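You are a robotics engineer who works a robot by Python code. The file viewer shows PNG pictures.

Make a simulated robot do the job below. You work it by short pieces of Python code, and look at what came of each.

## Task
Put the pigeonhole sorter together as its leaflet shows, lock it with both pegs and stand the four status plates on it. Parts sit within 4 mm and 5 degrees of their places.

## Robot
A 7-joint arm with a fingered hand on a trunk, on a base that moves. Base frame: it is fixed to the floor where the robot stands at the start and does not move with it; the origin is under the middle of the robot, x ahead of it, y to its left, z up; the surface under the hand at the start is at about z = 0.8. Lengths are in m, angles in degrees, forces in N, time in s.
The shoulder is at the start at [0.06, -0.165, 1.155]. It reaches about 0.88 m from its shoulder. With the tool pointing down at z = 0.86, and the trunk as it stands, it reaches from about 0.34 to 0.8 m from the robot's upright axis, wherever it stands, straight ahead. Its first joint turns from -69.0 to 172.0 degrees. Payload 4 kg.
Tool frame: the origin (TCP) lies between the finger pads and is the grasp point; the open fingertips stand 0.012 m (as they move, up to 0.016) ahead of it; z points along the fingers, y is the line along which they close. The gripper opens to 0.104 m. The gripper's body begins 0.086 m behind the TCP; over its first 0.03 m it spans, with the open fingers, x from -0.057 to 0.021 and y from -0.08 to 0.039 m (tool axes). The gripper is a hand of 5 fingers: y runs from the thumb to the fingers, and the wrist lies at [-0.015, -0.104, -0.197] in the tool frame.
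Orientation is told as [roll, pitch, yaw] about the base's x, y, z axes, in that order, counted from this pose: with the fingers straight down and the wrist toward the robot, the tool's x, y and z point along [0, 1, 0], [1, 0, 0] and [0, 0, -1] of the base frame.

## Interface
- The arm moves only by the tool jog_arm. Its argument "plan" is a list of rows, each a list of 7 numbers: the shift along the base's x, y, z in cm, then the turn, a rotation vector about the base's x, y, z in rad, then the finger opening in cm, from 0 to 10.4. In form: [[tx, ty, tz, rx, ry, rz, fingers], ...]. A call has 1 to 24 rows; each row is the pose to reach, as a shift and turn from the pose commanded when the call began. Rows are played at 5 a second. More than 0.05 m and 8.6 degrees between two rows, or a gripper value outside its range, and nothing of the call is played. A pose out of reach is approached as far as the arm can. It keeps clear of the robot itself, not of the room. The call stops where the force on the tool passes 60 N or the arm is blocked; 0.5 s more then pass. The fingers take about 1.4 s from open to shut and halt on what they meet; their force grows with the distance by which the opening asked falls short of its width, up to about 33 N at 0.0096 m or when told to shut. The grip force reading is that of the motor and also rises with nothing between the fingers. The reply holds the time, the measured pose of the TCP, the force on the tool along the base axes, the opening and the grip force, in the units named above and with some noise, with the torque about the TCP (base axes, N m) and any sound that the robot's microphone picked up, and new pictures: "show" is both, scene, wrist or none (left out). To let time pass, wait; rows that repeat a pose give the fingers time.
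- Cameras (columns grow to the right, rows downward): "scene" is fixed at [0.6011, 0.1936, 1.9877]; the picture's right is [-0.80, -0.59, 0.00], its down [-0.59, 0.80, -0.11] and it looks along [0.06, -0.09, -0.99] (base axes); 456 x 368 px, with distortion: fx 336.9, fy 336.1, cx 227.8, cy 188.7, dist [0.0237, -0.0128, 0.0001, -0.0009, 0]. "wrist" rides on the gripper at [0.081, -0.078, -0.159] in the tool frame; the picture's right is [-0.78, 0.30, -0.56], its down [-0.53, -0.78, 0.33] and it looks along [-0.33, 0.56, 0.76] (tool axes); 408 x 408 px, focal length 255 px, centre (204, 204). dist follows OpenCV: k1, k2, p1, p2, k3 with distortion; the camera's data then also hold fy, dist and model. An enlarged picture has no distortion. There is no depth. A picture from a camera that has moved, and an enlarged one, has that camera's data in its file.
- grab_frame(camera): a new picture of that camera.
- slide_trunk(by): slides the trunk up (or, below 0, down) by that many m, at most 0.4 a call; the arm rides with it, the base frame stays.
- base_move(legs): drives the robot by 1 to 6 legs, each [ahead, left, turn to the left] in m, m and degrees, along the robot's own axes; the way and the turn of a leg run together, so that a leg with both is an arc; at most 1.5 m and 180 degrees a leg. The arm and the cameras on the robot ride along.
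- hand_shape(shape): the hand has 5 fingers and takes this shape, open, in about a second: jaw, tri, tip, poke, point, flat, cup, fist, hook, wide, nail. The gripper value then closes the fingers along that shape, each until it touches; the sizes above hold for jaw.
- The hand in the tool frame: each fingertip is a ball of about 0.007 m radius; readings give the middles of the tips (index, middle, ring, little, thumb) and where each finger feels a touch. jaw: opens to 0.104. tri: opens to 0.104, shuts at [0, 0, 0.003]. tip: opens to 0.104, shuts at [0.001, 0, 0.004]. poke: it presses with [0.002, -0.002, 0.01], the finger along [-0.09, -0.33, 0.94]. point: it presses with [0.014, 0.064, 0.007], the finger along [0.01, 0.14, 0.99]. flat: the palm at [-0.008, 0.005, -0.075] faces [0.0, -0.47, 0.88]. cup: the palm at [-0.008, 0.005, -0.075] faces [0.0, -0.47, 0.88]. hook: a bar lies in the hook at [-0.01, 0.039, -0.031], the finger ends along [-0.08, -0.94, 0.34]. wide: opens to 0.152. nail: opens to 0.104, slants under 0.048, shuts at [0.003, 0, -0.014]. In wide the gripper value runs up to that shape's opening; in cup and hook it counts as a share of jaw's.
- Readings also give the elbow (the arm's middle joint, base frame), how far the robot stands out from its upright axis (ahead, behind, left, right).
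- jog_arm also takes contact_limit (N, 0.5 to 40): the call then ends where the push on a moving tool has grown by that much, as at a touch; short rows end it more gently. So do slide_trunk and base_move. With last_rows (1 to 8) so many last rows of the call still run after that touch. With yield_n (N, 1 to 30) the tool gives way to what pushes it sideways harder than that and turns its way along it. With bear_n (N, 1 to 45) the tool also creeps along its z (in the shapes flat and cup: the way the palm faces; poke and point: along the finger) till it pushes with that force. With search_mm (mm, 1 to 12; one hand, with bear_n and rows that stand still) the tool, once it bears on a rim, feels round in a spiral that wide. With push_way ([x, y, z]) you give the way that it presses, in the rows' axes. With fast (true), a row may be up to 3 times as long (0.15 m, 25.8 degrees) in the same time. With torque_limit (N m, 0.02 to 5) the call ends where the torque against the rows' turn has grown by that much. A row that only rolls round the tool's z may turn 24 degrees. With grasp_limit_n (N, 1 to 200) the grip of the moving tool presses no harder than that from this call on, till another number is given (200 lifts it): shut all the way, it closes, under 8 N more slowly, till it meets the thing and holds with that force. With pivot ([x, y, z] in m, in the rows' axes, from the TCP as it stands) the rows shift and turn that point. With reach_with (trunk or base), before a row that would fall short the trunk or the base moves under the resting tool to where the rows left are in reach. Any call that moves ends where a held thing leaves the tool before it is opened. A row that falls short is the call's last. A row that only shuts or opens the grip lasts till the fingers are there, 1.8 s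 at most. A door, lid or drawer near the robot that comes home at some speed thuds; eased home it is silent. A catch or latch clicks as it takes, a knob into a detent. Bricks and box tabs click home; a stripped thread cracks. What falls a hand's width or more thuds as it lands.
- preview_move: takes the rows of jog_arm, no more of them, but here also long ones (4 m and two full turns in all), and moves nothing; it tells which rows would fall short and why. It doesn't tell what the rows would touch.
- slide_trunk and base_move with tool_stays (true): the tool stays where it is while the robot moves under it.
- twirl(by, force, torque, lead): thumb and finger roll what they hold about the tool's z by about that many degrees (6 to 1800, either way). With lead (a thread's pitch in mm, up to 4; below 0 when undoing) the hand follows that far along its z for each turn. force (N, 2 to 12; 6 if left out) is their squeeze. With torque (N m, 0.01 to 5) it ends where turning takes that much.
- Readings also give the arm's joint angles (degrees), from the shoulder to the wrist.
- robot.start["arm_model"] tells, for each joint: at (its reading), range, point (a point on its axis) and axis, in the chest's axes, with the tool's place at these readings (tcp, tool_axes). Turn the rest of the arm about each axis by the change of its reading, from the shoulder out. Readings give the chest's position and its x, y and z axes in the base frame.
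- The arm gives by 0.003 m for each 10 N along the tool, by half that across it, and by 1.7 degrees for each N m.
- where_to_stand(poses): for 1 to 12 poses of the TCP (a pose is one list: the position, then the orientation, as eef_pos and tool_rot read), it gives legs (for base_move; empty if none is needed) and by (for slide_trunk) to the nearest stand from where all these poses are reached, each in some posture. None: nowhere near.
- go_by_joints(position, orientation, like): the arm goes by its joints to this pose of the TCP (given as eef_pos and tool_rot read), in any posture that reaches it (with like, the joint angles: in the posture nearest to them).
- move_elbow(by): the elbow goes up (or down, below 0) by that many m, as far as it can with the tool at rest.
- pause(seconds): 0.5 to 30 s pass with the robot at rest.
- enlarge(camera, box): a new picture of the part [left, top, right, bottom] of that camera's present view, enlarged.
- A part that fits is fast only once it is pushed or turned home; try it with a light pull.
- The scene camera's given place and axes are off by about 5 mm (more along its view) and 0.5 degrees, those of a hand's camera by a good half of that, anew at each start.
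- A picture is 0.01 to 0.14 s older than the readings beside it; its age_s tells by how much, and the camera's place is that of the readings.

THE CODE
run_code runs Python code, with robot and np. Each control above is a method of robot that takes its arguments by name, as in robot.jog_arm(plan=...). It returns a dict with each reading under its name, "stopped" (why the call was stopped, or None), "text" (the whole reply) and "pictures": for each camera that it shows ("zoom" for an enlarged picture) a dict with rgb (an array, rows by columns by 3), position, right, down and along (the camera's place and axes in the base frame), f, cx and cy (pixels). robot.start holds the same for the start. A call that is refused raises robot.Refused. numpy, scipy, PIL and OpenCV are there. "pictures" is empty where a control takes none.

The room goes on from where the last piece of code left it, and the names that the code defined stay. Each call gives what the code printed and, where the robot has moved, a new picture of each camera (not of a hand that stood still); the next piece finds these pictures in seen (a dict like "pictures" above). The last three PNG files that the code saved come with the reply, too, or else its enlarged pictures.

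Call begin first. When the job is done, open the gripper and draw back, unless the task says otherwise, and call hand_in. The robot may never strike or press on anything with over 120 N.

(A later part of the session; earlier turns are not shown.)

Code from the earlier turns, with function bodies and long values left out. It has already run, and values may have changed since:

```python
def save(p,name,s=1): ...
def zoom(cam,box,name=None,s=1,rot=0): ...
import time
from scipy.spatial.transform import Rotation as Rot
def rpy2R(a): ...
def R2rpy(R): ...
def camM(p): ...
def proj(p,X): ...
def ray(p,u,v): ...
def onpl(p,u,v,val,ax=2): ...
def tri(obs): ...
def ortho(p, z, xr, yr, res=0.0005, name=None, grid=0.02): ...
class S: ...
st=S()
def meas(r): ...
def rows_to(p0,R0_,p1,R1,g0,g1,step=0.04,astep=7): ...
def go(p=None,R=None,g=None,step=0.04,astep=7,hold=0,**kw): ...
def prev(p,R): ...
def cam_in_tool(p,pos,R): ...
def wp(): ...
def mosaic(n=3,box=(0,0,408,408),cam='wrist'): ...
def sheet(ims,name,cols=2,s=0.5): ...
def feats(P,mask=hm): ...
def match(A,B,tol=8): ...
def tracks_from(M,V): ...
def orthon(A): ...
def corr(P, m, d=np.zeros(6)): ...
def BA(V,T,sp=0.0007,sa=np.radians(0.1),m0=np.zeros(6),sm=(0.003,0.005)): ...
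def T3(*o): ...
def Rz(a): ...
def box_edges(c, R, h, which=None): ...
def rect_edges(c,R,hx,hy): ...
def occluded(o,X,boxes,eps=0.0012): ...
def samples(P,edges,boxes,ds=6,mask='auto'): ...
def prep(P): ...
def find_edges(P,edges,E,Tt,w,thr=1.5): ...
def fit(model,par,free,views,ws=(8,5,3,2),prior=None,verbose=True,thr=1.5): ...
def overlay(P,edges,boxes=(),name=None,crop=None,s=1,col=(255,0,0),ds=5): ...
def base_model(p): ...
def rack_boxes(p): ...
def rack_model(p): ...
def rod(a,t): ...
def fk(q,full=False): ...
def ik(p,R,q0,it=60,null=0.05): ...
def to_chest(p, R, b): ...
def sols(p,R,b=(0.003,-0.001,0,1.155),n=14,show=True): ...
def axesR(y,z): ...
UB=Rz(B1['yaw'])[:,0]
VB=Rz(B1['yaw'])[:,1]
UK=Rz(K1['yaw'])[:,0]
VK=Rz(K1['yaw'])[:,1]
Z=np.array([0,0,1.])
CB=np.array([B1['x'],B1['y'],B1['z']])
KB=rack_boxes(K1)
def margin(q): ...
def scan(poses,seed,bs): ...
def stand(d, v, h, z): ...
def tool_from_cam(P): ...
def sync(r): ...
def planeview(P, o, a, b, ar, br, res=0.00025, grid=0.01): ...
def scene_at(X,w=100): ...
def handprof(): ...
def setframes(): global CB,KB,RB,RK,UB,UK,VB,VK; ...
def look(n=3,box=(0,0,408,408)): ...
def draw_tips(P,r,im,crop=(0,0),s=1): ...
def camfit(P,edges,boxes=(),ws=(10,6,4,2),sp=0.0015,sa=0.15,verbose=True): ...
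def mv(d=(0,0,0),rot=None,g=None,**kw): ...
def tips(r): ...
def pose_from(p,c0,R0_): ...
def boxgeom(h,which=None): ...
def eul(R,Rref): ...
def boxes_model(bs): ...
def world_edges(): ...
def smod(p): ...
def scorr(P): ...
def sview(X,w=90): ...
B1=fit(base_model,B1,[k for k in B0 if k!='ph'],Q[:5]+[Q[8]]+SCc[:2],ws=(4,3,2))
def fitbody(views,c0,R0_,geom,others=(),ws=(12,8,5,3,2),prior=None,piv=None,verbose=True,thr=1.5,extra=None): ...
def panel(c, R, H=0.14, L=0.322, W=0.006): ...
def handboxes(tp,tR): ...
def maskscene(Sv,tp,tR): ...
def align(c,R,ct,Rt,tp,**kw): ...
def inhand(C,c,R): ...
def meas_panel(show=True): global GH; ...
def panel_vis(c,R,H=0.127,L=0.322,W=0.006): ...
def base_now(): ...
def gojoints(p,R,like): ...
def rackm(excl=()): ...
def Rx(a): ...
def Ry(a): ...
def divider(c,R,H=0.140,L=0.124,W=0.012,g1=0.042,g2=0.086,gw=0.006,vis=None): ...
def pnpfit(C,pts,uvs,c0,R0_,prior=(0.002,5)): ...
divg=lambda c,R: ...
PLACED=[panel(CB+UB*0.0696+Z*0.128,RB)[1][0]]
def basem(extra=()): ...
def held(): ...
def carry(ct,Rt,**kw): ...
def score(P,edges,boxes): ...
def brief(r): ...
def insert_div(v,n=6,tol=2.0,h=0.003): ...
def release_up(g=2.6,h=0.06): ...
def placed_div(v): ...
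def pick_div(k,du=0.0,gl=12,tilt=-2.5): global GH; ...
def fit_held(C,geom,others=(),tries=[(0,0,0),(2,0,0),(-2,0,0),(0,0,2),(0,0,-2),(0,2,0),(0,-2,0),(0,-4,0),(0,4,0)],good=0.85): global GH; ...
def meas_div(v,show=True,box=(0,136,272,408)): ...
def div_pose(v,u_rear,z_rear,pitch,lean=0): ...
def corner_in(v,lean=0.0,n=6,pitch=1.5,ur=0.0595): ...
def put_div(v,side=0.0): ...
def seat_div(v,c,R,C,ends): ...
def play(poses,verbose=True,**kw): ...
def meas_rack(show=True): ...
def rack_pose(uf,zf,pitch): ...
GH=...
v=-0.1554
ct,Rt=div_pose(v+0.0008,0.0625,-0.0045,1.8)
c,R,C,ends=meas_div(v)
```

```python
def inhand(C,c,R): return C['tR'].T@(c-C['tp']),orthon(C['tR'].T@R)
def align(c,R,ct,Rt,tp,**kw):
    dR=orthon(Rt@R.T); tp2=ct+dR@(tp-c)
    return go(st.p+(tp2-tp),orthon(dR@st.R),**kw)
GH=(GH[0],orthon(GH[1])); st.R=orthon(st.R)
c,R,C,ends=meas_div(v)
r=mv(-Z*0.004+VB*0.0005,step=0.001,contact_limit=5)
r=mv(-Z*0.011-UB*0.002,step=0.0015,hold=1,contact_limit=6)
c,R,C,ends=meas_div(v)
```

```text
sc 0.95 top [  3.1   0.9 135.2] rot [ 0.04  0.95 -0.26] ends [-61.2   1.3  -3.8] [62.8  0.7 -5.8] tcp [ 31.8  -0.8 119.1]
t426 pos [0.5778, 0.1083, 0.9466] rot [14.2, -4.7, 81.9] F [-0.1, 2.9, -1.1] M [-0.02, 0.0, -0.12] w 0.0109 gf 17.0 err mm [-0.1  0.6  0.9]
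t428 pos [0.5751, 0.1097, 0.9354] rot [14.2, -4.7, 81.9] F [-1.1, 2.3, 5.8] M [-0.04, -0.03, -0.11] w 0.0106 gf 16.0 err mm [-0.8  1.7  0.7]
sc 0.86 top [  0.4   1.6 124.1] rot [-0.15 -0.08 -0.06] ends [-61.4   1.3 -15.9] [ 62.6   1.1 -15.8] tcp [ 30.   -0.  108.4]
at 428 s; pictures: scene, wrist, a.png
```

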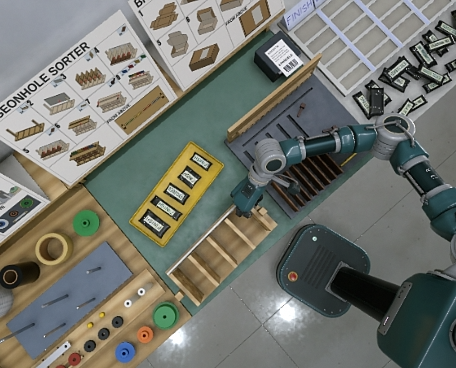

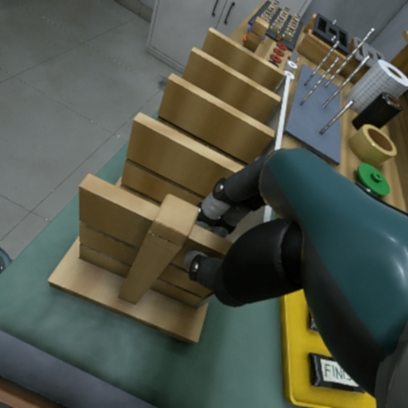

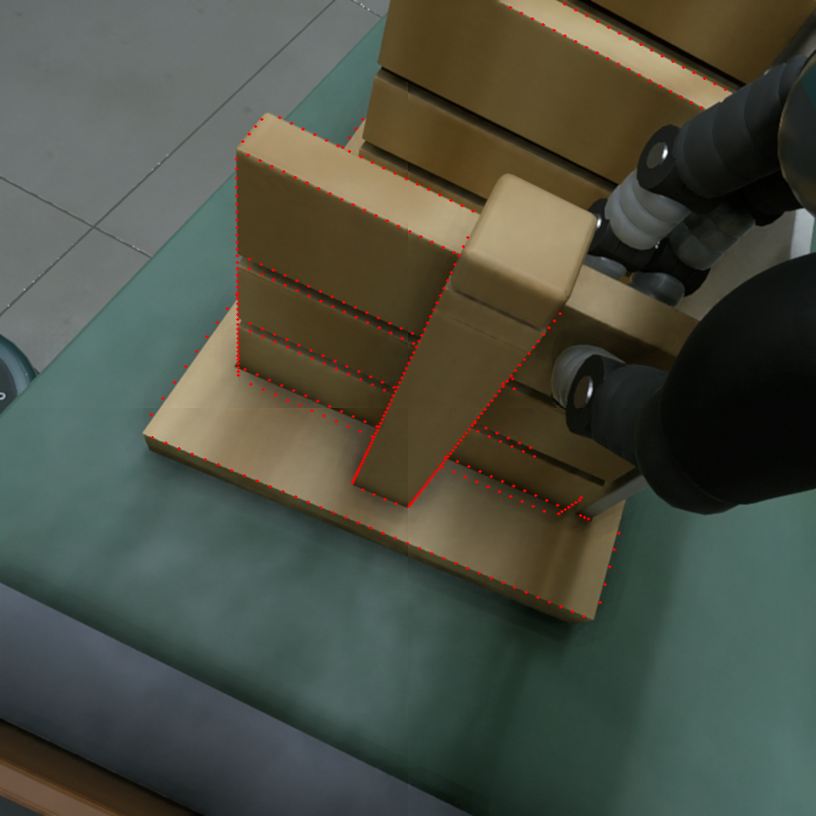

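```python
mv(Z*0.001+VB*0.001,verbose=False); mv(g=2.4,hold=3,verbose=False); mv(UB*0.004+Z*0.01,verbose=False); mv(Z*0.09,step=0.015); PLACED.append(placed_div(v))
W=[]
for p,R in [([0.50,0.10,1.10],axesR(VB,-Z)),([0.52,0.22,1.10],axesR(Rz(-25)@VB,-Z)),([0.45,0.15,1.05],RB@Ry(-35)@RB.T@axesR(VB,-Z))]:
    print(prev(p,R).split('\n')[0]); r=go(p,R,hold=2); print(r['joint angles']); W.append(look(3))
sheet(W,'a.png',s=0.55)
```

```text
t433 pos [0.5786, 0.1096, 1.0347] rot [14.1, -4.7, 82.0] F [0.2, 0.1, 0.2] M [0.05, -0.02, -0.03] w 0.0229 gf 0.0 err mm [-1.4  1.2 -1. ]
every row is in reach
t435 pos [0.499, 0.0982, 1.1002] rot [-0.9, 0.1, 80.7] F [-0.45, -0.34, 0.63] M [-0.01, 0.01, -0.03] w 0.0229 gf 0.1 err mm [-1.  -1.8  0.2]
[70.7, 47.5, -59.9, 122.2, 89.3, -73.2, -5.4]
every row is in reach
t436 pos [0.5194, 0.2204, 1.098] rot [-1.0, -0.1, 55.9] F [0.3, 0.19, 0.0] M [-0.02, 0.01, 0.03] w 0.0229 gf 0.1 err mm [-0.6  0.4 -2. ]
[75.8, 25.6, -68.3, 116.9, 62.5, -79.5, 34.9]
would fall short: row 1 (row 1: joint 4 at its end (1 is at the shoulder); short by 0.009 m and 3.0 degrees; the last pose is in reach with the trunk moved by 0.05 m; with reach_with the robot looks for a place from which the rows are in reach)
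resync t438 pos [0.4557, 0.1563, 1.0527] rot [-33.5, -0.6, 79.2] F [-0.4, -0.4, 0.1] M [0.0, 0.02, 0.02] w 0.0229 gf 0.1 | out of reach, approached as far as the arm can: row 7 (row 7: joint 4 at its end (1 is at the shoulder); short by 0.009 m and 3.0 degrees) ep 0.0089 ea 2.8
[72.9, 35.9, -84.1, 143.8, 33.2, -79.6, 21.4]
at 438 s; pictures: scene, wrist, a.png
```

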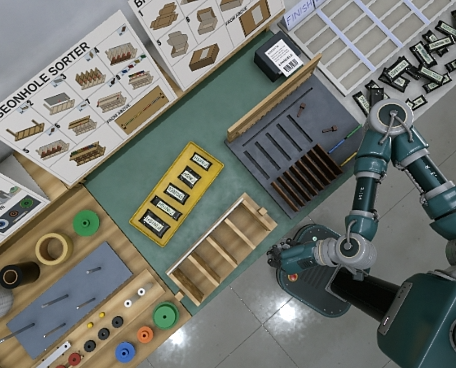

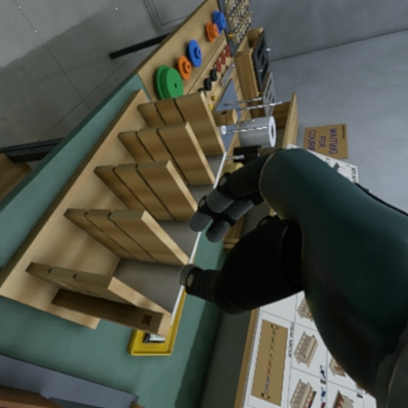

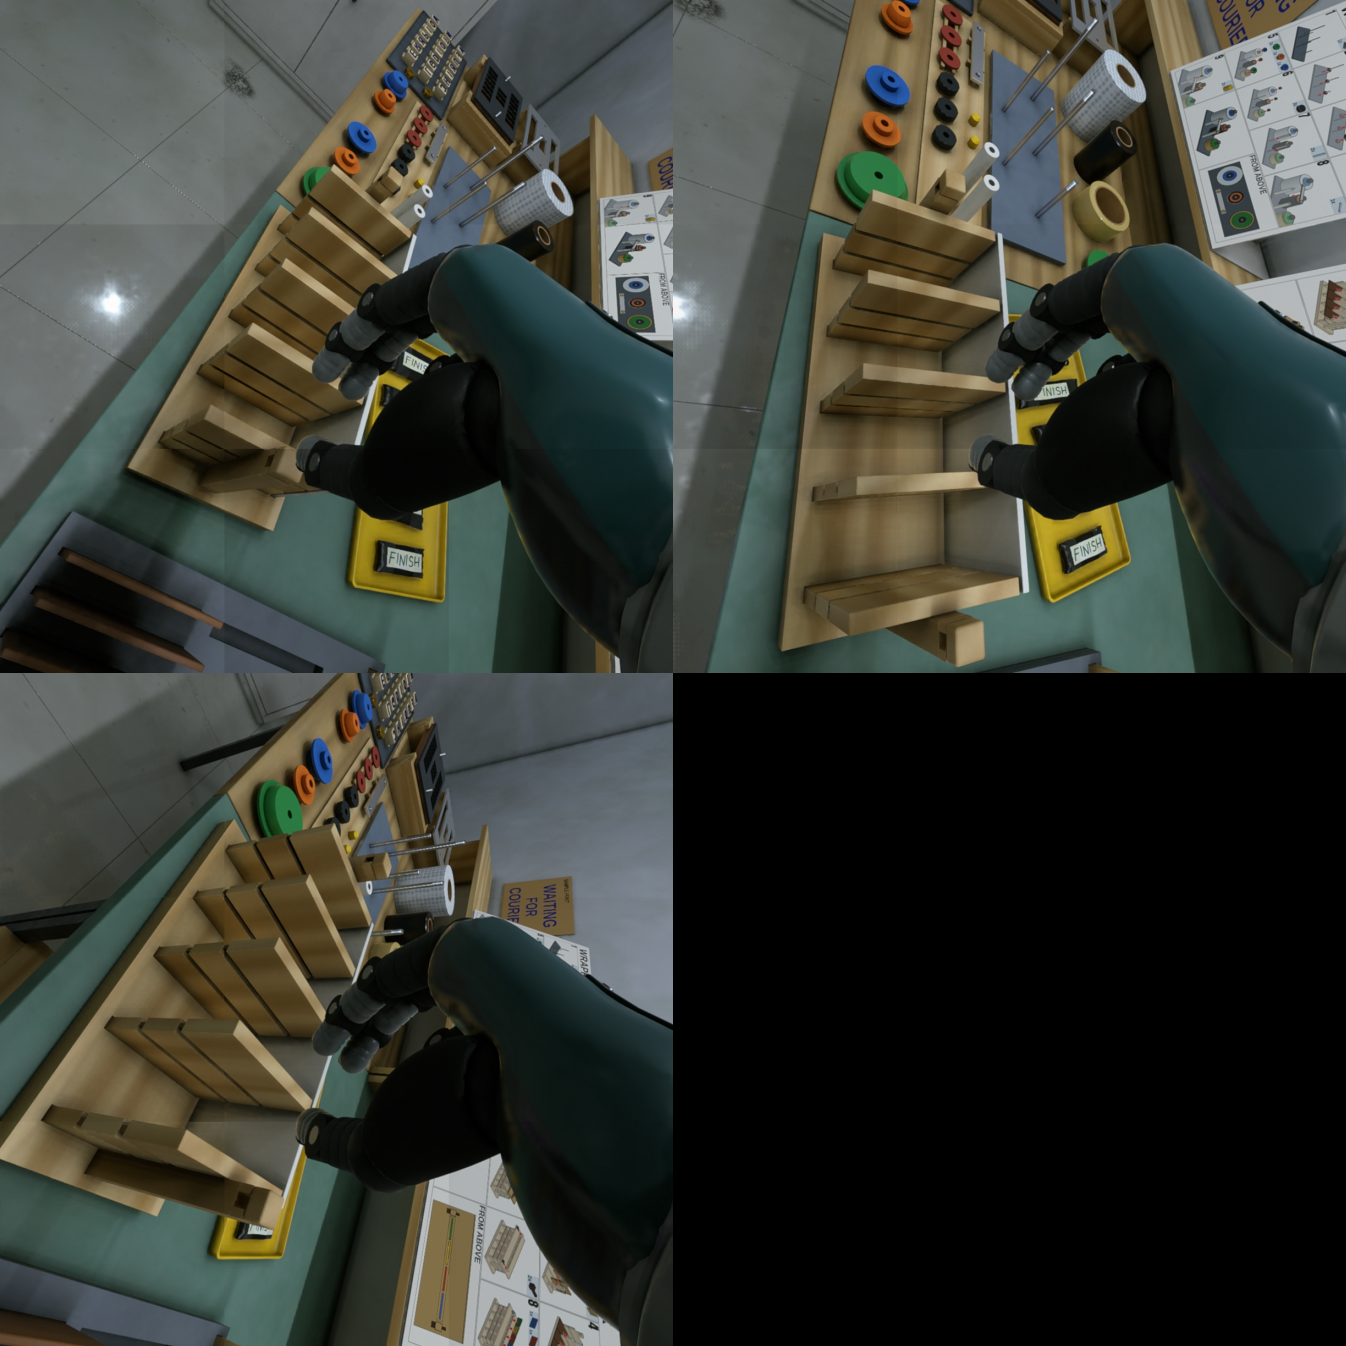

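```python
def asm_model(p):
    R=Rz(p['yaw']); c=np.array([p['x'],p['y'],p['z']]); e=[]; b=[]
    bb=(c+R@[p['ou'],0,-0.01],R,np.array([p['ow']/2,p['ol']/2,0.01])); e+=box_edges(*bb,which=lambda k:k[2]>0)
    for sg in (-1,1):
        bx=(c+R@[0,sg*p['pv'],p['ph']/2],R,np.array([0.0098,0.0098,p['ph']/2])); b.append(bx); e+=box_edges(*bx,which=lambda k:k[2]==0)
    for k in range(5):
        Rd=R@Rx(p['l%d'%k]); foot=c+R@[p['u%d'%k],(k-2)*p['pitch'],0]; h=p['h%d'%k]
        zs=[0,p['g1']-p['gw']/2,p['g1']+p['gw']/2,p['g2']-p['gw']/2,p['g2']+p['gw']/2,h]
        for j in (0,2,4):
            bx=(foot+Rd[:,2]*(zs[j]+zs[j+1])/2,Rd,np.array([0.062,0.006,(zs[j+1]-zs[j])/2])); b.append(bx)
            e+=box_edges(*bx,which=lambda k:(k[2]>=0 or j>0) and not (k[1]==0 and not(j==4 and k[2]>0)))
        b.append((foot+Rd[:,2]*h/2,Rd,np.array([0.062,0.003,h/2])))
    bx=(c+R@[p['bu'],p['bv'],p['bh']/2],R,np.array([0.003,0.161,p['bh']/2])); b.append(bx); e+=box_edges(*bx,which=lambda k:k[2]>=0)
    return e,b
A0=dict(x=B1['x'],y=B1['y'],z=B1['z'],yaw=B1['yaw'],ou=0.004,ow=0.158,ol=0.383,pv=0.172,ph=0.165,pitch=0.0778,g1=0.0378,g2=0.0786,gw=0.006,bu=0.0695,bv=0.,bh=0.128)
for k in range(5): A0.update({'l%d'%k:0.,'u%d'%k:0.,'h%d'%k:0.128})
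SS=[sview(CB+VB*s*0.11+Z*0.1,80) for s in (-1,0,1)]
A1=dict(A0); Wc=W
for it in range(3):
    Wc=[camfit(w,*asm_model(A1),verbose=False) for w in W]
    A1=fit(asm_model,A1,[k for k in A0 if k not in('ph',)],Wc+SS,ws=(5,3,2),prior=dict(x=0.0005,y=0.0005,z=0.0005),verbose=it==2)
print([(np.array(a['position'])-b['position']).round(4) for a,b in zip(Wc,W)])
overlay(Wc[2],*asm_model(A1),name='a.png',crop=(0,200,800,1100),s=1.5,ds=8);
```

```text
n 8191 med 0.25 x=0.5684(0.0001) y=0.2695(0.0001) z=0.8266(0.0002) yaw=-8.4695(0.0140) ou=0.0037(0.0001) ow=0.1576(0.0001) ol=0.3829(0.0002) pv=0.1718(0.0001) pitch=0.0778(0.0000) g1=0.0389(0.0002) g2=0.0797(0.0002) gw=0.0055(0.0001) bu=0.0695(0.0001) bv=0.0002(0.0002) bh=0.1285(0.0002) l0=0.0047(0.0475) u0=0.0005(0.0001) h0=0.1289(0.0003) l1=0.0283(0.0418) u1=0.0005(0.0002) h1=0.1292(0.0003) l2=-0.0414(0.0470) u2=0.0004(0.0001) h2=0.1293(0.0002) l3=0.0991(0.0642) u3=0.0004(0.0001) h3=0.1294(0.0002) l4=0.0220(0.0897) u4=0.0005(0.0001) h4=0.1293(0.0002)
[array([-0.0011,  0.0012, -0.0008]), array([-0.0005,  0.0006,  0.0002]), array([0.0016, 0.0008, 0.0009])]
at 438 s; pictures: a.png
```

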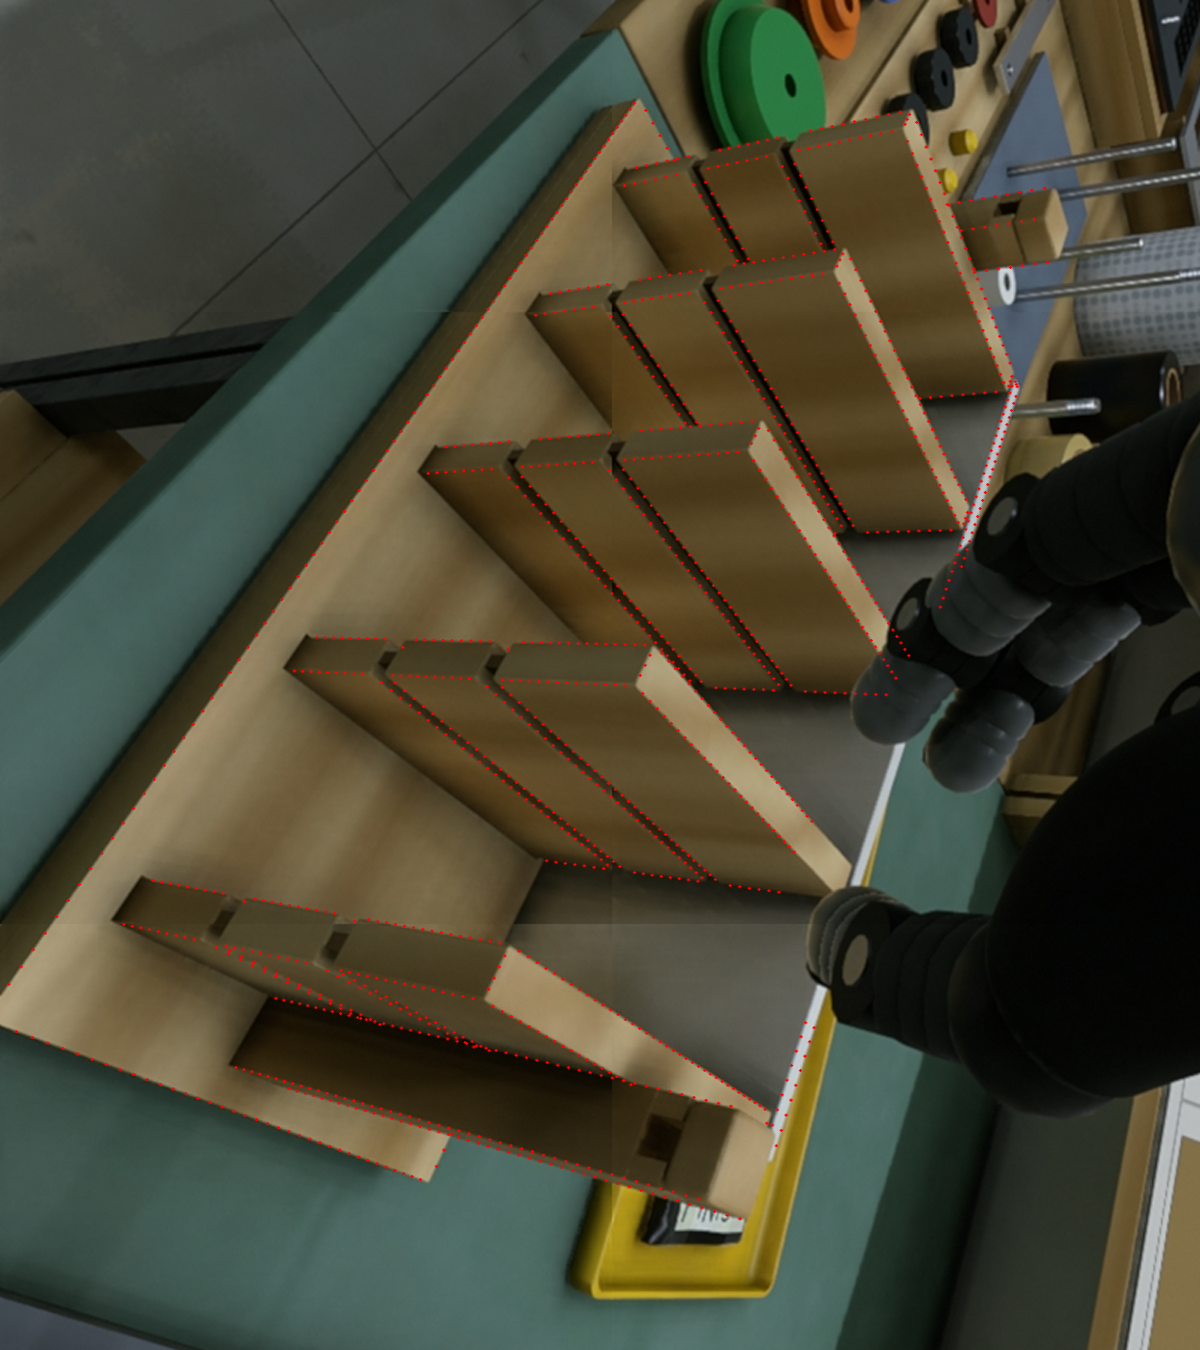

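```python
for k in ('x','y','z','yaw'): B1[k]=A1[k]
setframes()
TH=70
def shelf_tool(a,b,n,th=TH):
    return axesR(n,a*np.sin(np.radians(th))-b*np.cos(np.radians(th)))
RP=shelf_tool(UK,Z,VK); RI=shelf_tool(UB,VB,-Z)
def pickp(k): c=KB['s%d'%k][0]; return np.array([c[0],c[1],0.849])-UK*(0.0634-0.005)
def insp(bay,lev,u): return CB+VB*(1.5-bay)*0.0778+Z*(0.0389,0.0797)[lev]+UB*u
print(R2rpy(RP),R2rpy(RI),pickp(0),pickp(7))
bs=[stand(d,v,h,z) for d in (0.45,0.55,0.65) for v in (0.15,0.3,0.45) for h in (-13,12) for z in (1.0,1.1,1.2)]
for nm,p,R in [('pick0',pickp(0),RP),('ins',insp(1,0,-0.19),RI)]:
    print(nm); sols(p,R,stand(0.58,0.3,0,1.1),n=20)
```

```text
solution.py:74: UserWarning: Gimbal lock detected. Setting third angle to zero since it is not possible to uniquely determine all angles.
[-70.       0.      76.9011] [-151.5305   90.        0.    ] [0.4484 0.0183 0.849 ] [ 0.4041 -0.1721  0.849 ]
pick0
   q [  -5.   37.   14.  111. -105.   43.   69.] margin 33 elbow [-0.06 -0.04  0.83]
   q [ 43.  85. -72. 111. -82.  -9.  81.] margin 33 elbow [-0.01 -0.17  1.07]
   q [  0.  78. -23. 111. -15.  -1.   8.] margin 33 elbow [-0.03 -0.16  1.02]
   q [  20.   83.  -46.  111.   99.    6. -103.] margin 33 elbow [-0.02 -0.17  1.05]
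ins
   q [  99.    1. -122.  111.   54.  -99.  -36.] margin 16 elbow [0.29 0.18 1.14]
   q [  98.    1. -121.  111. -127.  101.  143.] margin 14 elbow [0.29 0.18 1.14]
   q [  15.  -11.  -46.  111.  -49. -104. -128.] margin 11 elbow [0.05 0.25 0.78]
   q [  9. -17. -40. 111. 124.  97.  46.] margin 6 elbow [0.01 0.28 0.79]
at 438 s; pictures: none, as the robot has not moved
```

```python
import warnings; warnings.filterwarnings('ignore')
def track(q,way,b,n=4):
    ms=[];qs=[];els=[]
    for (p0,R0_),(p1,R1) in zip(way[:-1],way[1:]):
        rv=Rot.from_matrix(R1@R0_.T).as_rotvec(); nn=max(1,int(np.degrees(np.linalg.norm(rv))/20),int(np.linalg.norm(p1-p0)/0.12))
        for k in range(1,nn+1):
            q,e=ik(*to_chest(p0+(p1-p0)*k/nn,Rot.from_rotvec(rv*k/nn).as_matrix()@R0_,b),q,it=14)
            ms.append(margin(q) if e<2e-3 else -e*1000)
        qs.append(q.round(0)); els.append(Rz(b[2])@fk(q,True)[2][3]+[b[0],b[1],b[3]])
    return min(ms),qs,els
RP2=shelf_tool(UK,Z,-VK); RI2=shelf_tool(UB,-VB,-Z)
def way(RPx,RIx,k,bay):
    mid=insp(bay,0,-0.25)
    return [(pickp(k),RPx),(pickp(k)+Z*0.1,RPx),(mid+Z*0.08,RIx),(insp(bay,0,-0.19),RIx),(insp(bay,0,-0.06),RIx)]
t=time.time(); res=[]
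for nm,RPx,RIx in (('A',RP,RI),('B',RP2,RI2)):
    for b in [stand(d,v,h,z) for d in (0.5,0.62) for v in (0.2,0.35,0.5) for h in (-13,15) for z in (1.05,1.18)]:
        for q0,m0,el in sols(pickp(4),RPx,b,n=5,show=False)[:3]:
            m=min(track(q0,[(pickp(4),RPx)]+way(RPx,RIx,k,bay),b)[0] for k,bay in ((7,0),(0,3)))
            res.append((min(m,m0),nm,np.round(b,2),q0.round(0)))
res.sort(key=lambda o:-o[0]); print(time.time()-t)
for nm in 'AB':
    for o in [o for o in res if o[1]==nm][:6]: print(o)
```

```text
31.99863290786743
(np.float64(4.150706237536468), 'A', array([ -0.14,   0.39, -13.  ,   1.05]), array([  24.,   37.,   10.,   84.,   88.,  -64., -130.]))
(np.float64(-8.177429496281235), 'A', array([ -0.14,   0.39, -13.  ,   1.18]), array([  20.,   28.,   13.,   70.,   89.,  -63., -150.]))
(np.float64(-21.911069774595283), 'A', array([ -0.1 ,   0.54, -13.  ,   1.05]), array([  39.,   45.,   13.,   51.,   94.,  -79., -151.]))
(np.float64(-75.7542437047916), 'A', array([-0.14,  0.39, 15.  ,  1.18]), array([-24.,  42.,  43.,  78., -63.,  52.,  24.]))
(np.float64(-87.44650499634217), 'A', array([ -0.02,   0.36, -13.  ,   1.18]), array([ 36.,  81., -75.,  94.,  28.,  29., -38.]))
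(np.float64(-115.03368576006926), 'A', array([-0.05,  0.22, 15.  ,  1.18]), array([ 17., 100., -83., 116., -88., -49.,  86.]))
(np.float64(3.8705056018056325), 'B', array([ -0.1 ,   0.54, -13.  ,   1.18]), array([ 19.,  12.,  25.,  77., -23., -27., 103.]))
(np.float64(0.20767410737610703), 'B', array([ -0.17,   0.24, -13.  ,   1.05]), array([ 102.,   29., -133.,  104., -154.,   94.,   29.]))
(np.float64(-57.558712836284386), 'B', array([ -0.1 ,   0.54, -13.  ,   1.05]), array([ 23.,  16.,  23.,  92., -13., -48.,  94.]))
(np.float64(-67.78009426077563), 'B', array([-0.14,  0.39, 15.  ,  1.18]), array([  3.,   3.,  48., 101., -33., -35., 110.]))
(np.float64(-85.41826020931515), 'B', array([ -0.17,   0.24, -13.  ,   1.18]), array([  86.,   22., -138.,   89., -159.,   90.,   39.]))
(np.float64(-90.68790187151917), 'B', array([ -0.05,   0.22, -13.  ,   1.18]), array([ -5.,   5., -17., 111., 119.,  64., -38.]))
at 438 s; pictures: none, as the robot has not moved
```

```python
def dirz(psi,pit=0): return np.array([np.cos(np.radians(psi))*np.cos(np.radians(pit)),np.sin(np.radians(psi))*np.cos(np.radians(pit)),-np.sin(np.radians(pit))])
t=time.time()
for psi in (-20,10,40):
    R=axesR(-Z,dirz(psi))
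    for z in (-0.35,-0.2,-0.05):
        for y in (-0.3,-0.1,0.1):
            out=[]
            for xx in (0.5,0.65):
                s=sols([xx,y,z],R,(0,0,0,0),n=8,show=False); out.append('%3.0f %s'%(s[0][1],s[0][0].round(0).astype(int)) if s else 'none')
            print(psi,z,y,' | '.join(out))
print(time.time()-t)
```

```text
-20 -0.35 -0.3  24 [ 13  60 -49 120  -7 -68 -93] |  51 [  37   47  -58   93    4  -60 -103]
-20 -0.35 -0.1  28 [  10   20  -47  115  -28  -87 -113] |  37 [  37   20  -58   88   -9  -78 -104]
-20 -0.35 0.1  13 [  77  -10 -122   89 -145   97  135] |  16 [ 56  -7 -85  60   3 -83 -84]
-20 -0.2 -0.3   8 [-49 127  17 136  19 -67 -53] |  38 [  60   57  -68  106   23  -72 -105]
-20 -0.2 -0.1  14 [  98   28 -119  130 -143   99  129] |  25 [ 76  30 -89 102  24 -90 -86]
-20 -0.2 0.1  14 [ 102   -9 -116  103 -123   97  136] |  17 [  95   -6 -113   75 -131   84  113]
-20 -0.05 -0.3   6 [  81   76  -68  138   46  -91 -103] |  36 [  92   59  -83  108   44  -79 -109]
-20 -0.05 -0.1  12 [ 123   31 -111  132 -118   95  119] |  22 [ 98  30 -91 103  45 -93 -89]
-20 -0.05 0.1  17 [ 126   -6 -109  104 -103   92  127] |  18 [ 112   -5 -109   77 -116   86  104]
10 -0.35 -0.3  27 [ 27  79 -70 117 -11 -29 -91] |  53 [  58   62  -90   91   15  -21 -110]
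10 -0.35 -0.1  21 [  31   50  -74  123   -8  -63 -104] |   5 [ 12 -18  10  97   1 -56 154]
10 -0.35 0.1  33 [ 42  16 -87 107  -9 -82 -99] |  34 [  55   11  -85   81    4  -62 -102]
10 -0.2 -0.3  12 [  50   93  -72  132 -152   34   63] |  37 [  73   71  -86  104   47  -34 -135]
10 -0.2 -0.1   5 [ 67  56 -89 139  17 -76 -99] |  34 [  76   47  -90  110   28  -58 -108]
10 -0.2 0.1  23 [  86   13 -105  121   27  -91  -75] |  17 [  91   13 -108   95 -147   66   94]
10 -0.05 -0.3  10 [  45   99  -37  134 -111   47   40] |  38 [  73   70  -60  106 -115   57   28]
10 -0.05 -0.1   3 [  99   57  -86  141 -130   80   79] |  32 [  95   47  -87  112 -130   66   63]
10 -0.05 0.1  21 [ 117   13 -103  123 -123   82  107] |  37 [ 107   14 -101   97 -127   69   85]
40 -0.35 -0.3  43 [ 12  80 -48 101 -41  16 -79] |  70 [ 36  57 -50  72 -66  35 -61]
40 -0.35 -0.1  27 [  -5   36  -17  117 -135   47  -15] |  46 [  38   44  -57   89 -118   30   -7]
40 -0.35 0.1  32 [  54   32  -96  112    3  -49 -111] |  13 [  42   19  -62   84 -151   40   20]
40 -0.2 -0.3  29 [-16  60  21 115 -89  57 -33] |  58 [ 47  67 -48  86 -75  44 -40]
40 -0.2 -0.1  11 [  20   60  -30  133 -129   52   15] |  42 [  55   52  -61  102 -114   42    5]
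40 -0.2 0.1   9 [  59   33  -77  127 -155   66   54] |  44 [  87   27 -103   97   42  -36 -123]
40 -0.05 -0.3  28 [ 46 101 -42 116 -56  43 -32] |  55 [ 68  69 -51  88 -76  60 -28]
40 -0.05 -0.1   9 [  64   69  -49  135 -106   59   26] |  40 [  78   54  -65  104 -101   54    9]
40 -0.05 0.1  16 [  95   33  -84  128 -127   66   64] |  45 [  92   28  -84   99 -118   53   40]
23.78038191795349
at 438 s; pictures: none, as the robot has not moved
```

```python
res=[]
for hd in (-13,-25,0):
  H=Rz(hd)
  for zc in (-0.33,-0.24):
    for pp in ((0.6,-0.3),(0.6,-0.15),(0.68,-0.2),(0.55,-0.4)):
      p0=np.array([*pp,zc]); Rp=H.T@RP2; Ri=H.T@RI2; u=H.T@UB
      for q0,m0,el in sols(p0,Rp,(0,0,0,0),n=8,show=False)[:4]:
        for ip in ((0.62,-0.25),(0.68,-0.15)):
          pi=np.array([*ip,zc+0.016])
          m,qs,els=track(q0,[(p0,Rp),(p0+Z*0.1,Rp),(pi-u*0.17+Z*0.08,Ri),(pi-u*0.13,Ri),(pi,Ri)],(0,0,0,0))
          res.append((round(min(m,m0)),hd,zc,pp,ip,q0.round(0),qs[1],qs[-1],el.round(2),els[-1].round(2)))
res.sort(key=lambda o:-o[0])
for o in res[:14]: print(*o)
```

```text
20 -25 -0.33 (0.6, -0.3) (0.68, -0.15) [  1.   4.   9. 103. -28. -36. 110.] [  7.   8.  23. 123.  48. -94. 142.] [ 24.   4.  11.  86.  38. -73. 133.] [ 0.08 -0.19 -0.34] [ 0.21 -0.19 -0.3 ]
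20 -25 -0.33 (0.68, -0.2) (0.62, -0.25) [ 13.  -1.  -3.  89. -48. -41. 126.] [ -5.  22.  37. 121.  68. -92. 138.] [ 15.  19.  14.  92.  54. -75. 132.] [ 0.16 -0.16 -0.33] [ 0.16 -0.28 -0.3 ]
20 -25 -0.33 (0.68, -0.2) (0.68, -0.15) [ 13.  -1.  -3.  89. -48. -41. 126.] [  7.   7.  23. 123.  48. -95. 142.] [ 24.   4.  11.  86.  38. -73. 133.] [ 0.16 -0.16 -0.33] [ 0.21 -0.19 -0.3 ]
19 -25 -0.33 (0.55, -0.4) (0.62, -0.25) [ -5.   9.  23. 105.  -3. -31.  91.] [ -7.  24.  36. 121.  70. -89. 139.] [ 14.  19.  14.  92.  55. -74. 132.] [ 0.05 -0.23 -0.33] [ 0.16 -0.28 -0.3 ]
19 -25 -0.33 (0.55, -0.4) (0.68, -0.15) [ -5.   9.  23. 105.  -3. -31.  91.] [  6.   9.  22. 123.  48. -94. 143.] [ 24.   4.  11.  86.  38. -73. 133.] [ 0.05 -0.23 -0.33] [ 0.21 -0.19 -0.3 ]
18 -25 -0.33 (0.6, -0.3) (0.62, -0.25) [  1.   4.   9. 103. -28. -36. 110.] [ -6.  23.  36. 121.  69. -90. 139.] [ 14.  19.  14.  92.  55. -74. 132.] [ 0.08 -0.19 -0.34] [ 0.16 -0.28 -0.3 ]
17 -25 -0.33 (0.6, -0.15) (0.68, -0.15) [  1.  -1. -12. 103. -54. -49. 131.] [  7.   8.  23. 123.  48. -94. 142.] [ 24.   4.  11.  86.  38. -73. 133.] [ 0.08 -0.15 -0.34] [ 0.21 -0.19 -0.3 ]
15 -25 -0.33 (0.6, -0.15) (0.68, -0.15) [  75.   33. -123.  103.   -2.  -95. -153.] [  81.   82. -106.  123.   55.  -18. -157.] [  87.   48. -123.   86.   34.   -2. -122.] [ 0.34 -0.34 -0.08] [ 0.3  -0.4  -0.02]
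15 -25 -0.24 (0.55, -0.4) (0.62, -0.25) [ -1.  13.  24. 116.   1. -47.  89.] [ -3.  38.  36. 126.  79. -90. 155.] [ 19.  28.   9. 100.  59. -79. 146.] [ 0.07 -0.25 -0.33] [ 0.17 -0.33 -0.27]
15 -25 -0.24 (0.55, -0.4) (0.62, -0.25) [-11.  52.   1. 116. -13. -51. 146.] [ -5.  39.  36. 126.  80. -88. 155.] [ 19.  29.   8. 100.  60. -78. 147.] [ 0.04 -0.43 -0.21] [ 0.17 -0.33 -0.27]
13 -25 -0.33 (0.6, -0.15) (0.62, -0.25) [  1.  -1. -12. 103. -54. -49. 131.] [ -5.  22.  37. 121.  69. -91. 138.] [ 14.  19.  14.  92.  54. -75. 132.] [ 0.08 -0.15 -0.34] [ 0.16 -0.28 -0.3 ]
13 -25 -0.24 (0.55, -0.4) (0.68, -0.15) [-11.  52.   1. 116. -13. -51. 146.] [  16.   19.   19.  128.   55. -101.  159.] [ 30.   6.   9.  94.  37. -84. 142.] [ 0.04 -0.43 -0.21] [ 0.24 -0.2  -0.28]
12 -13 -0.33 (0.6, -0.3) (0.68, -0.15) [  3.  -1.   6. 101. -49. -44. 126.] [  4.  -6.  18. 132.  27. -92. 147.] [ 22.  -6.  15.  92.  22. -70. 140.] [ 0.1  -0.16 -0.34] [ 0.2  -0.14 -0.31]
12 -13 -0.33 (0.68, -0.2) (0.68, -0.15) [  77.   28. -121.   84.   10.  -89. -153.] [  68.   75.  -94.  132.   20.  -38. -116.] [  71.   50. -100.   92.   28.  -22. -121.] [ 0.36 -0.31 -0.08] [ 0.28 -0.41 -0.08]
at 438 s; pictures: none, as the robot has not moved
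```

```python
res=[]; t=time.time()
for nm,RPx,RIx in (('A',RP,RI),('B',RP2,RI2)):
 for hd in (-25,-35,-50):
  H=Rz(hd)
  for zc in (-0.33,-0.22):
    for pp in ((0.6,-0.3),(0.68,-0.15),(0.55,-0.45)):
      p0=np.array([*pp,zc]); Rp=H.T@RPx; Ri=H.T@RIx; u=H.T@UB
      for q0,m0,el in sols(p0,Rp,(0,0,0,0),n=8,show=False)[:4]:
        for ip in ((0.66,-0.3),(0.70,-0.15)):
          pi=np.array([*ip,zc+0.016])
          m,qs,els=track(q0,[(p0,Rp),(p0+Z*0.1,Rp),(pi-u*0.16+Z*0.06,Ri),(pi-u*0.13,Ri),(pi,Ri)],(0,0,0,0))
          res.append((round(min(m,m0)),nm,hd,zc,pp,ip,q0.round(0).astype(int),qs[1].astype(int),qs[-1].astype(int),el.round(2),els[-1].round(2)))
res.sort(key=lambda o:-o[0]); print(time.time()-t)
for nm in 'AB':
    for o in [o for o in res if o[1]==nm][:10]: print(*o)
```

```text
34.265464067459106
42 A -50 -0.33 (0.68, -0.15) (0.66, -0.3) [ 50  34 -48  47 -47  70   6] [ 26  92 -55 102 -57  12 -43] [  42   63  -61   88 -112   22    2] [ 0.29 -0.34 -0.18] [ 0.18 -0.46 -0.12]
37 A -50 -0.33 (0.6, -0.3) (0.66, -0.3) [ 53  55 -71  48 -20  78  -8] [ 43  91 -71 102 -58  13 -42] [  54   65  -77   88 -112   17    9] [ 0.23 -0.43 -0.12] [ 0.19 -0.46 -0.09]
33 A -50 -0.33 (0.6, -0.3) (0.66, -0.3) [ 42  50 -45  48 -39  82  -1] [ 22  92 -50 102 -56  12 -43] [  39   62  -56   88 -112   24    0] [ 0.22 -0.42 -0.16] [ 0.18 -0.46 -0.13]
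33 A -50 -0.22 (0.6, -0.3) (0.66, -0.3) [ 42  57 -34  63 -44  82  15] [ 32 100 -47 108 -63  23 -28] [  39   64  -40   97 -111   41    2] [ 0.2  -0.44 -0.13] [ 0.17 -0.46 -0.11]
25 A -50 -0.22 (0.6, -0.3) (0.7, -0.15) [ 42  57 -34  63 -44  82  15] [  48   79  -51  119 -117   41   25] [  54   47  -56   97 -134   48   26] [ 0.2  -0.44 -0.13] [ 0.26 -0.4  -0.13]
22 A -50 -0.33 (0.6, -0.3) (0.7, -0.15) [ 42  50 -45  48 -39  82  -1] [  35   74  -55  113 -135   29   32] [  39   41  -50   88 -142   39   20] [ 0.22 -0.42 -0.16] [ 0.24 -0.37 -0.2 ]
22 A -50 -0.33 (0.68, -0.15) (0.7, -0.15) [ 50  34 -48  47 -47  70   6] [  39   75  -59  113 -136   28   34] [  40   41  -52   88 -142   38   22] [ 0.29 -0.34 -0.18] [ 0.24 -0.38 -0.19]
20 A -50 -0.33 (0.6, -0.3) (0.7, -0.15) [ 53  55 -71  48 -20  78  -8] [  49   76  -71  113 -138   26   38] [  44   43  -57   88 -142   36   26] [ 0.23 -0.43 -0.12] [ 0.24 -0.38 -0.18]
19 A -35 -0.22 (0.6, -0.3) (0.66, -0.3) [ 56  72 -70  80 -17  52   7] [  61   99  -72  125 -124   32   40] [  59   67  -69  103 -137   41   45] [ 0.16 -0.48 -0.06] [ 0.19 -0.47 -0.07]
19 A -35 -0.22 (0.6, -0.3) (0.66, -0.3) [ 31  65 -32  80 -39  57  20] [  35  102  -49  125 -127   27   47] [  44   63  -48  103 -137   47   36] [ 0.15 -0.47 -0.12] [ 0.18 -0.46 -0.11]
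42 B -50 -0.33 (0.55, -0.45) (0.7, -0.15) [ -15   59   -1   88 -108   -1 -115] [ 23  55 -18  85 -77  67 -62] [ 46  34 -37  59 -84  61 -67] [ 0.03 -0.46 -0.17] [ 0.27 -0.34 -0.19]
38 B -50 -0.33 (0.55, -0.45) (0.7, -0.15) [-15  59  -1  88  76   1  62] [ 21  47  -5  85  93 -77 119] [ 42  28 -23  59  83 -68 113] [ 0.03 -0.46 -0.17] [ 0.27 -0.32 -0.21]
37 B -50 -0.33 (0.55, -0.45) (0.66, -0.3) [ -15   59   -1   88 -108   -1 -115] [ 22  65 -16  66 -61  78 -84] [ 45  45 -35  49 -71  71 -84] [ 0.03 -0.46 -0.17] [ 0.24 -0.4  -0.16]
37 B -50 -0.22 (0.55, -0.45) (0.7, -0.15) [-19  57  20 100  59 -19  78] [ 33  60 -17  91 105 -74 129] [ 51  38 -33  69  91 -69 127] [ 0.02 -0.45 -0.17] [ 0.28 -0.36 -0.16]
33 B -50 -0.33 (0.6, -0.3) (0.7, -0.15) [ -2  29   3  99  21 -23  86] [ 20  41   1  85  87 -82 119] [ 41  26 -19  59  80 -70 112] [ 0.07 -0.33 -0.3 ] [ 0.27 -0.31 -0.22]
33 B -50 -0.22 (0.55, -0.45) (0.66, -0.3) [ -7  96 -29 100 119  23  54] [ 37  77 -31  72 129 -79 104] [ 50  51 -32  61 106 -76 111] [ 0.08 -0.5   0.02] [ 0.24 -0.42 -0.13]
30 B -50 -0.33 (0.55, -0.45) (0.66, -0.3) [ 26  81 -68  88 103  27  61] [ 32  72 -38  66 132 -71  91] [ 44  44 -32  49 106 -72  97] [ 0.1  -0.5  -0.06] [ 0.24 -0.39 -0.17]
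30 B -50 -0.33 (0.55, -0.45) (0.66, -0.3) [-15  59  -1  88  76   1  62] [ 19  58  -2  66 107 -85  99] [ 41  40 -19  49  95 -77  98] [ 0.03 -0.46 -0.17] [ 0.25 -0.38 -0.19]
30 B -50 -0.22 (0.55, -0.45) (0.66, -0.3) [ 30  93 -63 100 121  19  48] [ 31  74 -20  72 124 -82 106] [ 48  50 -29  61 103 -78 111] [ 0.07 -0.5   0.  ] [ 0.24 -0.42 -0.14]
29 B -50 -0.33 (0.55, -0.45) (0.7, -0.15) [  9  12  47  88  61 -53  17] [ 21  37   5  85  83 -86 119] [ 40  25 -16  59  78 -72 112] [ 0.12 -0.25 -0.32] [ 0.27 -0.3  -0.22]
at 438 s; pictures: none, as the robot has not moved
```

```python
res=[]; t=time.time()
for hd in (-30,-38):
  H=Rz(hd)
  for zc in (-0.40,-0.32):
    for pp in ((0.6,-0.3),(0.68,-0.3),(0.62,-0.42),(0.7,-0.18)):
      p0=np.array([*pp,zc]); Rp=H.T@RP2; Ri=H.T@RI2; u=H.T@UB
      d=(H@p0)@UK-0.035
      if d<0.36: continue
      for q0,m0,el in sols(p0,Rp,(0,0,0,0),n=12,show=False)[:5]:
        for ip in ((0.68,-0.3),(0.72,-0.18)):
          pi=np.array([*ip,zc+0.016])
          m,qs,els=track(q0,[(p0,Rp),(p0+Z*0.1,Rp),(pi-u*0.16+Z*0.06,Ri),(pi-u*0.13,Ri),(pi,Ri)],(0,0,0,0))
          res.append((round(min(m,m0)),hd,zc,pp,ip,round(d,2),q0.round(0).astype(int),qs[0].astype(int),qs[1].astype(int),qs[-1].astype(int),el.round(2),els[-1].round(2)))
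res.sort(key=lambda o:-o[0]); print(time.time()-t)
for o in res[:16]: print(*o)
```

```text
19.7787446975708
33 -38 -0.4 (0.6, -0.3) (0.68, -0.3) 0.38 [ -2  11   9  91  -4 -18  93] [  0  15  10 107   0 -35  92] [  8  39  19  77  84 -82 108] [ 35  29  -2  46  78 -69  99] [ 0.07 -0.23 -0.33] [ 0.24 -0.33 -0.23]
33 -38 -0.4 (0.6, -0.3) (0.72, -0.18) 0.38 [ -2  11   9  91  -4 -18  93] [  0  15  10 107   0 -35  92] [ 13  24  16  88  67 -82 119] [ 36  16   0  50  63 -65 108] [ 0.07 -0.23 -0.33] [ 0.27 -0.26 -0.25]
32 -30 -0.4 (0.62, -0.42) (0.68, -0.3) 0.44 [  5  17  17  78   4 -15  89] [  6  19  18  94   7 -32  88] [  4  29  28  89  72 -83 117] [ 29  25   8  56  67 -67 109] [ 0.11 -0.27 -0.32] [ 0.22 -0.31 -0.26]
32 -30 -0.4 (0.62, -0.42) (0.72, -0.18) 0.44 [  5  17  17  78   4 -15  89] [  6  19  18  94   7 -32  88] [  9  13  22  98  54 -83 124] [ 32  10   9  59  50 -64 115] [ 0.11 -0.27 -0.32] [ 0.25 -0.23 -0.27]
32 -38 -0.4 (0.68, -0.3) (0.68, -0.3) 0.46 [ 12  10   8  75  -5 -15  91] [ 13  14   7  91  -1 -33  91] [  9  38  20  77  82 -83 108] [ 35  29  -1  46  77 -70  99] [ 0.15 -0.23 -0.32] [ 0.24 -0.33 -0.23]
32 -38 -0.4 (0.68, -0.3) (0.72, -0.18) 0.46 [ 12  10   8  75  -5 -15  91] [ 13  14   7  91  -1 -33  91] [ 13  23  17  88  66 -83 118] [ 36  16   1  50  62 -65 108] [ 0.15 -0.23 -0.32] [ 0.27 -0.26 -0.25]
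28 -30 -0.32 (0.62, -0.42) (0.68, -0.3) 0.44 [  5  19  17  92   6 -29  89] [  9  23  19 103   9 -45  88] [  6  34  28  97  75 -87 128] [ 29  30   4  69  69 -71 122] [ 0.11 -0.28 -0.32] [ 0.22 -0.34 -0.25]
26 -30 -0.4 (0.62, -0.42) (0.68, -0.3) 0.44 [ 10   7  29  78  27 -18  50] [ 13   5  33  94  17 -36  58] [  8  23  33  89  65 -89 114] [ 29  22  12  56  62 -69 107] [ 0.13 -0.21 -0.33] [ 0.23 -0.3  -0.26]
26 -30 -0.4 (0.62, -0.42) (0.72, -0.18) 0.44 [ 10   7  29  78  27 -18  50] [ 13   5  33  94  17 -36  58] [ 11  10  25  98  51 -86 122] [ 32   9  11  59  49 -65 115] [ 0.13 -0.21 -0.33] [ 0.25 -0.22 -0.27]
26 -30 -0.32 (0.6, -0.3) (0.68, -0.3) 0.45 [  0   7  10 105 -17 -35 102] [  6  12   9 117 -10 -53  97] [  7  33  29  97  74 -89 127] [ 29  30   4  69  68 -72 122] [ 0.08 -0.21 -0.34] [ 0.22 -0.33 -0.25]
26 -38 -0.32 (0.7, -0.18) (0.68, -0.3) 0.52 [ 16   3  -3  88 -26 -34 108] [ 21   7  -6  99 -18 -50 103] [ 11  41  23  85  83 -89 118] [ 34  35  -5  60  79 -73 112] [ 0.17 -0.18 -0.32] [ 0.23 -0.36 -0.22]
25 -30 -0.32 (0.68, -0.3) (0.68, -0.3) 0.53 [ 13   8   7  89 -20 -33 105] [ 18  12   5 101 -13 -49  99] [  8  32  30  97  73 -90 127] [ 29  29   5  69  67 -72 121] [ 0.15 -0.21 -0.32] [ 0.22 -0.33 -0.25]
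25 -38 -0.32 (0.7, -0.18) (0.72, -0.18) 0.52 [ 16   3  -3  88 -26 -34 108] [ 21   7  -6  99 -18 -50 103] [ 17  26  18  96  67 -90 128] [ 37  19  -2  64  62 -72 121] [ 0.17 -0.18 -0.32] [ 0.27 -0.28 -0.24]
24 -30 -0.32 (0.62, -0.42) (0.72, -0.18) 0.44 [  5  19  17  92   6 -29  89] [  9  23  19 103   9 -45  88] [ 14  17  21 106  56 -91 135] [ 33  12   7  71  48 -72 127] [ 0.11 -0.28 -0.32] [ 0.26 -0.24 -0.27]
23 -30 -0.4 (0.6, -0.3) (0.68, -0.3) 0.45 [  0   0  15  92 -19 -19  98] [  1   6  11 108 -14 -38  98] [  4  28  28  89  71 -83 117] [ 29  24   8  56  66 -67 108] [ 0.08 -0.17 -0.34] [ 0.22 -0.31 -0.26]
23 -30 -0.4 (0.6, -0.3) (0.72, -0.18) 0.45 [  0   0  15  92 -19 -19  98] [  1   6  11 108 -14 -38  98] [  9  13  22  98  55 -83 125] [ 32  10   8  59  50 -64 116] [ 0.08 -0.17 -0.34] [ 0.25 -0.23 -0.27]
at 438 s; pictures: none, as the robot has not moved
```

```python
def base_to(x,y,h=None,**kw):
    bx,by,bh=st.last['robot x, y, heading']; d=Rz(bh).T@np.array([x-bx,y-by,0]); legs=[]
    if np.linalg.norm(d)>0.01: legs.append([float(d[0]),float(d[1]),0.])
    if h is not None and abs(h-bh)>1: legs.append([0.,0.,float(h-bh)])
    if not legs: return st.last
    r=robot.base_move(legs=legs,**kw); sync(r)
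    if r['stopped']: raise Exception(r['stopped'])
    return r
def stand_for(p,rel,h): q=np.array(p)-Rz(h)@np.array([*rel,0]); return q[0],q[1],h
go([0.52,0.12,1.20],axesR(VB,-Z))
base_to(*stand_for(pickp(7),(0.64,-0.36),-34))
ph=pickp(7)-UK*0.06+Z*0.22
print(ph); s=sols(ph,RP2,base_now())
print(sols(pickp(7),RP2,base_now(),show=True) and '')
```

```text
t440 pos [0.5204, 0.1206, 1.199] rot [0.0, -0.1, 81.4] F [0.4, 0.3, -0.1] M [-0.03, 0.04, -0.02] w 0.0229 gf 0.1 err mm [ 0.4  0.6 -1. ]
t444 pos [0.4465, 0.2224, 1.1989] rot [0.0, -0.1, 42.6] F [0.4, -0.1, -0.3] M [-0.01, -0.02, 0.0] w 0.0229 gf 0.0 [0.0762, 0.4783, -34.0] [87.4, 41.6, -62.3, 111.9, 101.1, -77.8, -4.5] [0.0764, 0.4743, 1.2629]
[ 0.3457 -0.1585  1.069 ]
   q [  7.  14.  25. 117.  14. -54.  77.] margin 27 elbow [0.03 0.2  0.94]
   q [ -46.  128.   -3.  117.  -15.  -59. -132.] margin 19 elbow [ 0.02 -0.01  1.39]
   q [  6.  12.  13.  79.  -1. -14.  89.] margin 35 elbow [0.04 0.22 0.93]
   q [  9.  40. -26.  79. 136.  29.  -8.] margin 28 elbow [-0.04  0.1   1.  ]
   q [  54.   55. -104.   79.  -34.  -52. -146.] margin 26 elbow [ 0.02 -0.01  1.14]
   q [  10.    1.   28.   79. -151.   17. -137.] margin 13 elbow [0.09 0.25 0.93]
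at 444 s; pictures: scene, wrist
```

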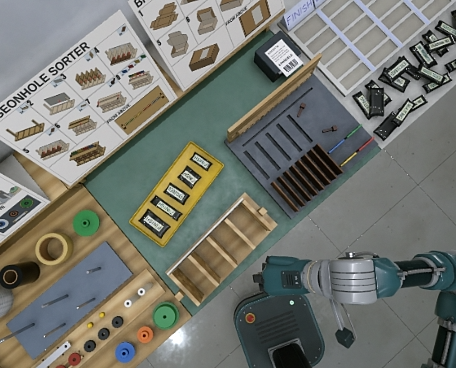

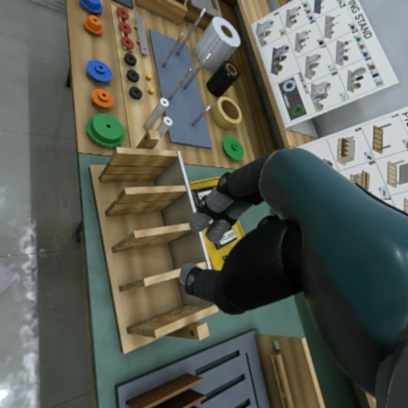

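```python
ph=pickp(7)-UK*0.06+Z*0.28
r=gojoints(ph,RP2,[10,16,25,118,14,-60,77])
print(prev(pickp(7),RP2))
r=go(pickp(7)-UK*0.06+Z*0.10,RP2,g=1.2,hold=3); print(r['joint angles'],r['elbow'])
P=look(3); C=camfit(P,*rackm()); im=overlay(C,*rackm()); draw_tips(C,r,im); save(im,'a.png')
```

```text
t448 pos [0.3458, -0.1582, 1.1291] rot [70.1, 0.0, -103.2] F [0.5, 0.4, -0.6] M [0.0, 0.02, -0.02] w 0.0229 gf 0.0 [0.0762, 0.4783, -34.0] [-1.7, 71.8, -2.3, 121.0, 7.2, -52.5, 147.1] [0.0736, 0.4737, 1.2649]
every row is in reach
fingertips at the last pose, as now bent (base frame): [[0.406, -0.192, 0.855], [0.4, -0.191, 0.84], [0.346, -0.152, 0.844], [0.337, -0.148, 0.836], [0.411, -0.154, 0.848]]
t450 pos [0.3465, -0.1613, 0.9505] rot [70.0, 0.0, -103.2] F [0.1, 0.08, -0.35] M [0.0, -0.02, -0.02] w 0.0127 gf 0.1 err mm [ 0.8 -2.8  1.5]
[-6.9, 46.9, -6.5, 103.9, -19.9, -35.1, 147.6] [-0.1122, 0.1059, 1.0292]
n 956 med 0.27 x=-0.0005(0.0003) y=-0.0016(0.0003) z=-0.0000(0.0003) a=-0.0150(0.0539) b=-0.0452(0.0546) c=-0.0117(0.0315)
at 450 s; pictures: scene, wrist, a.png
```

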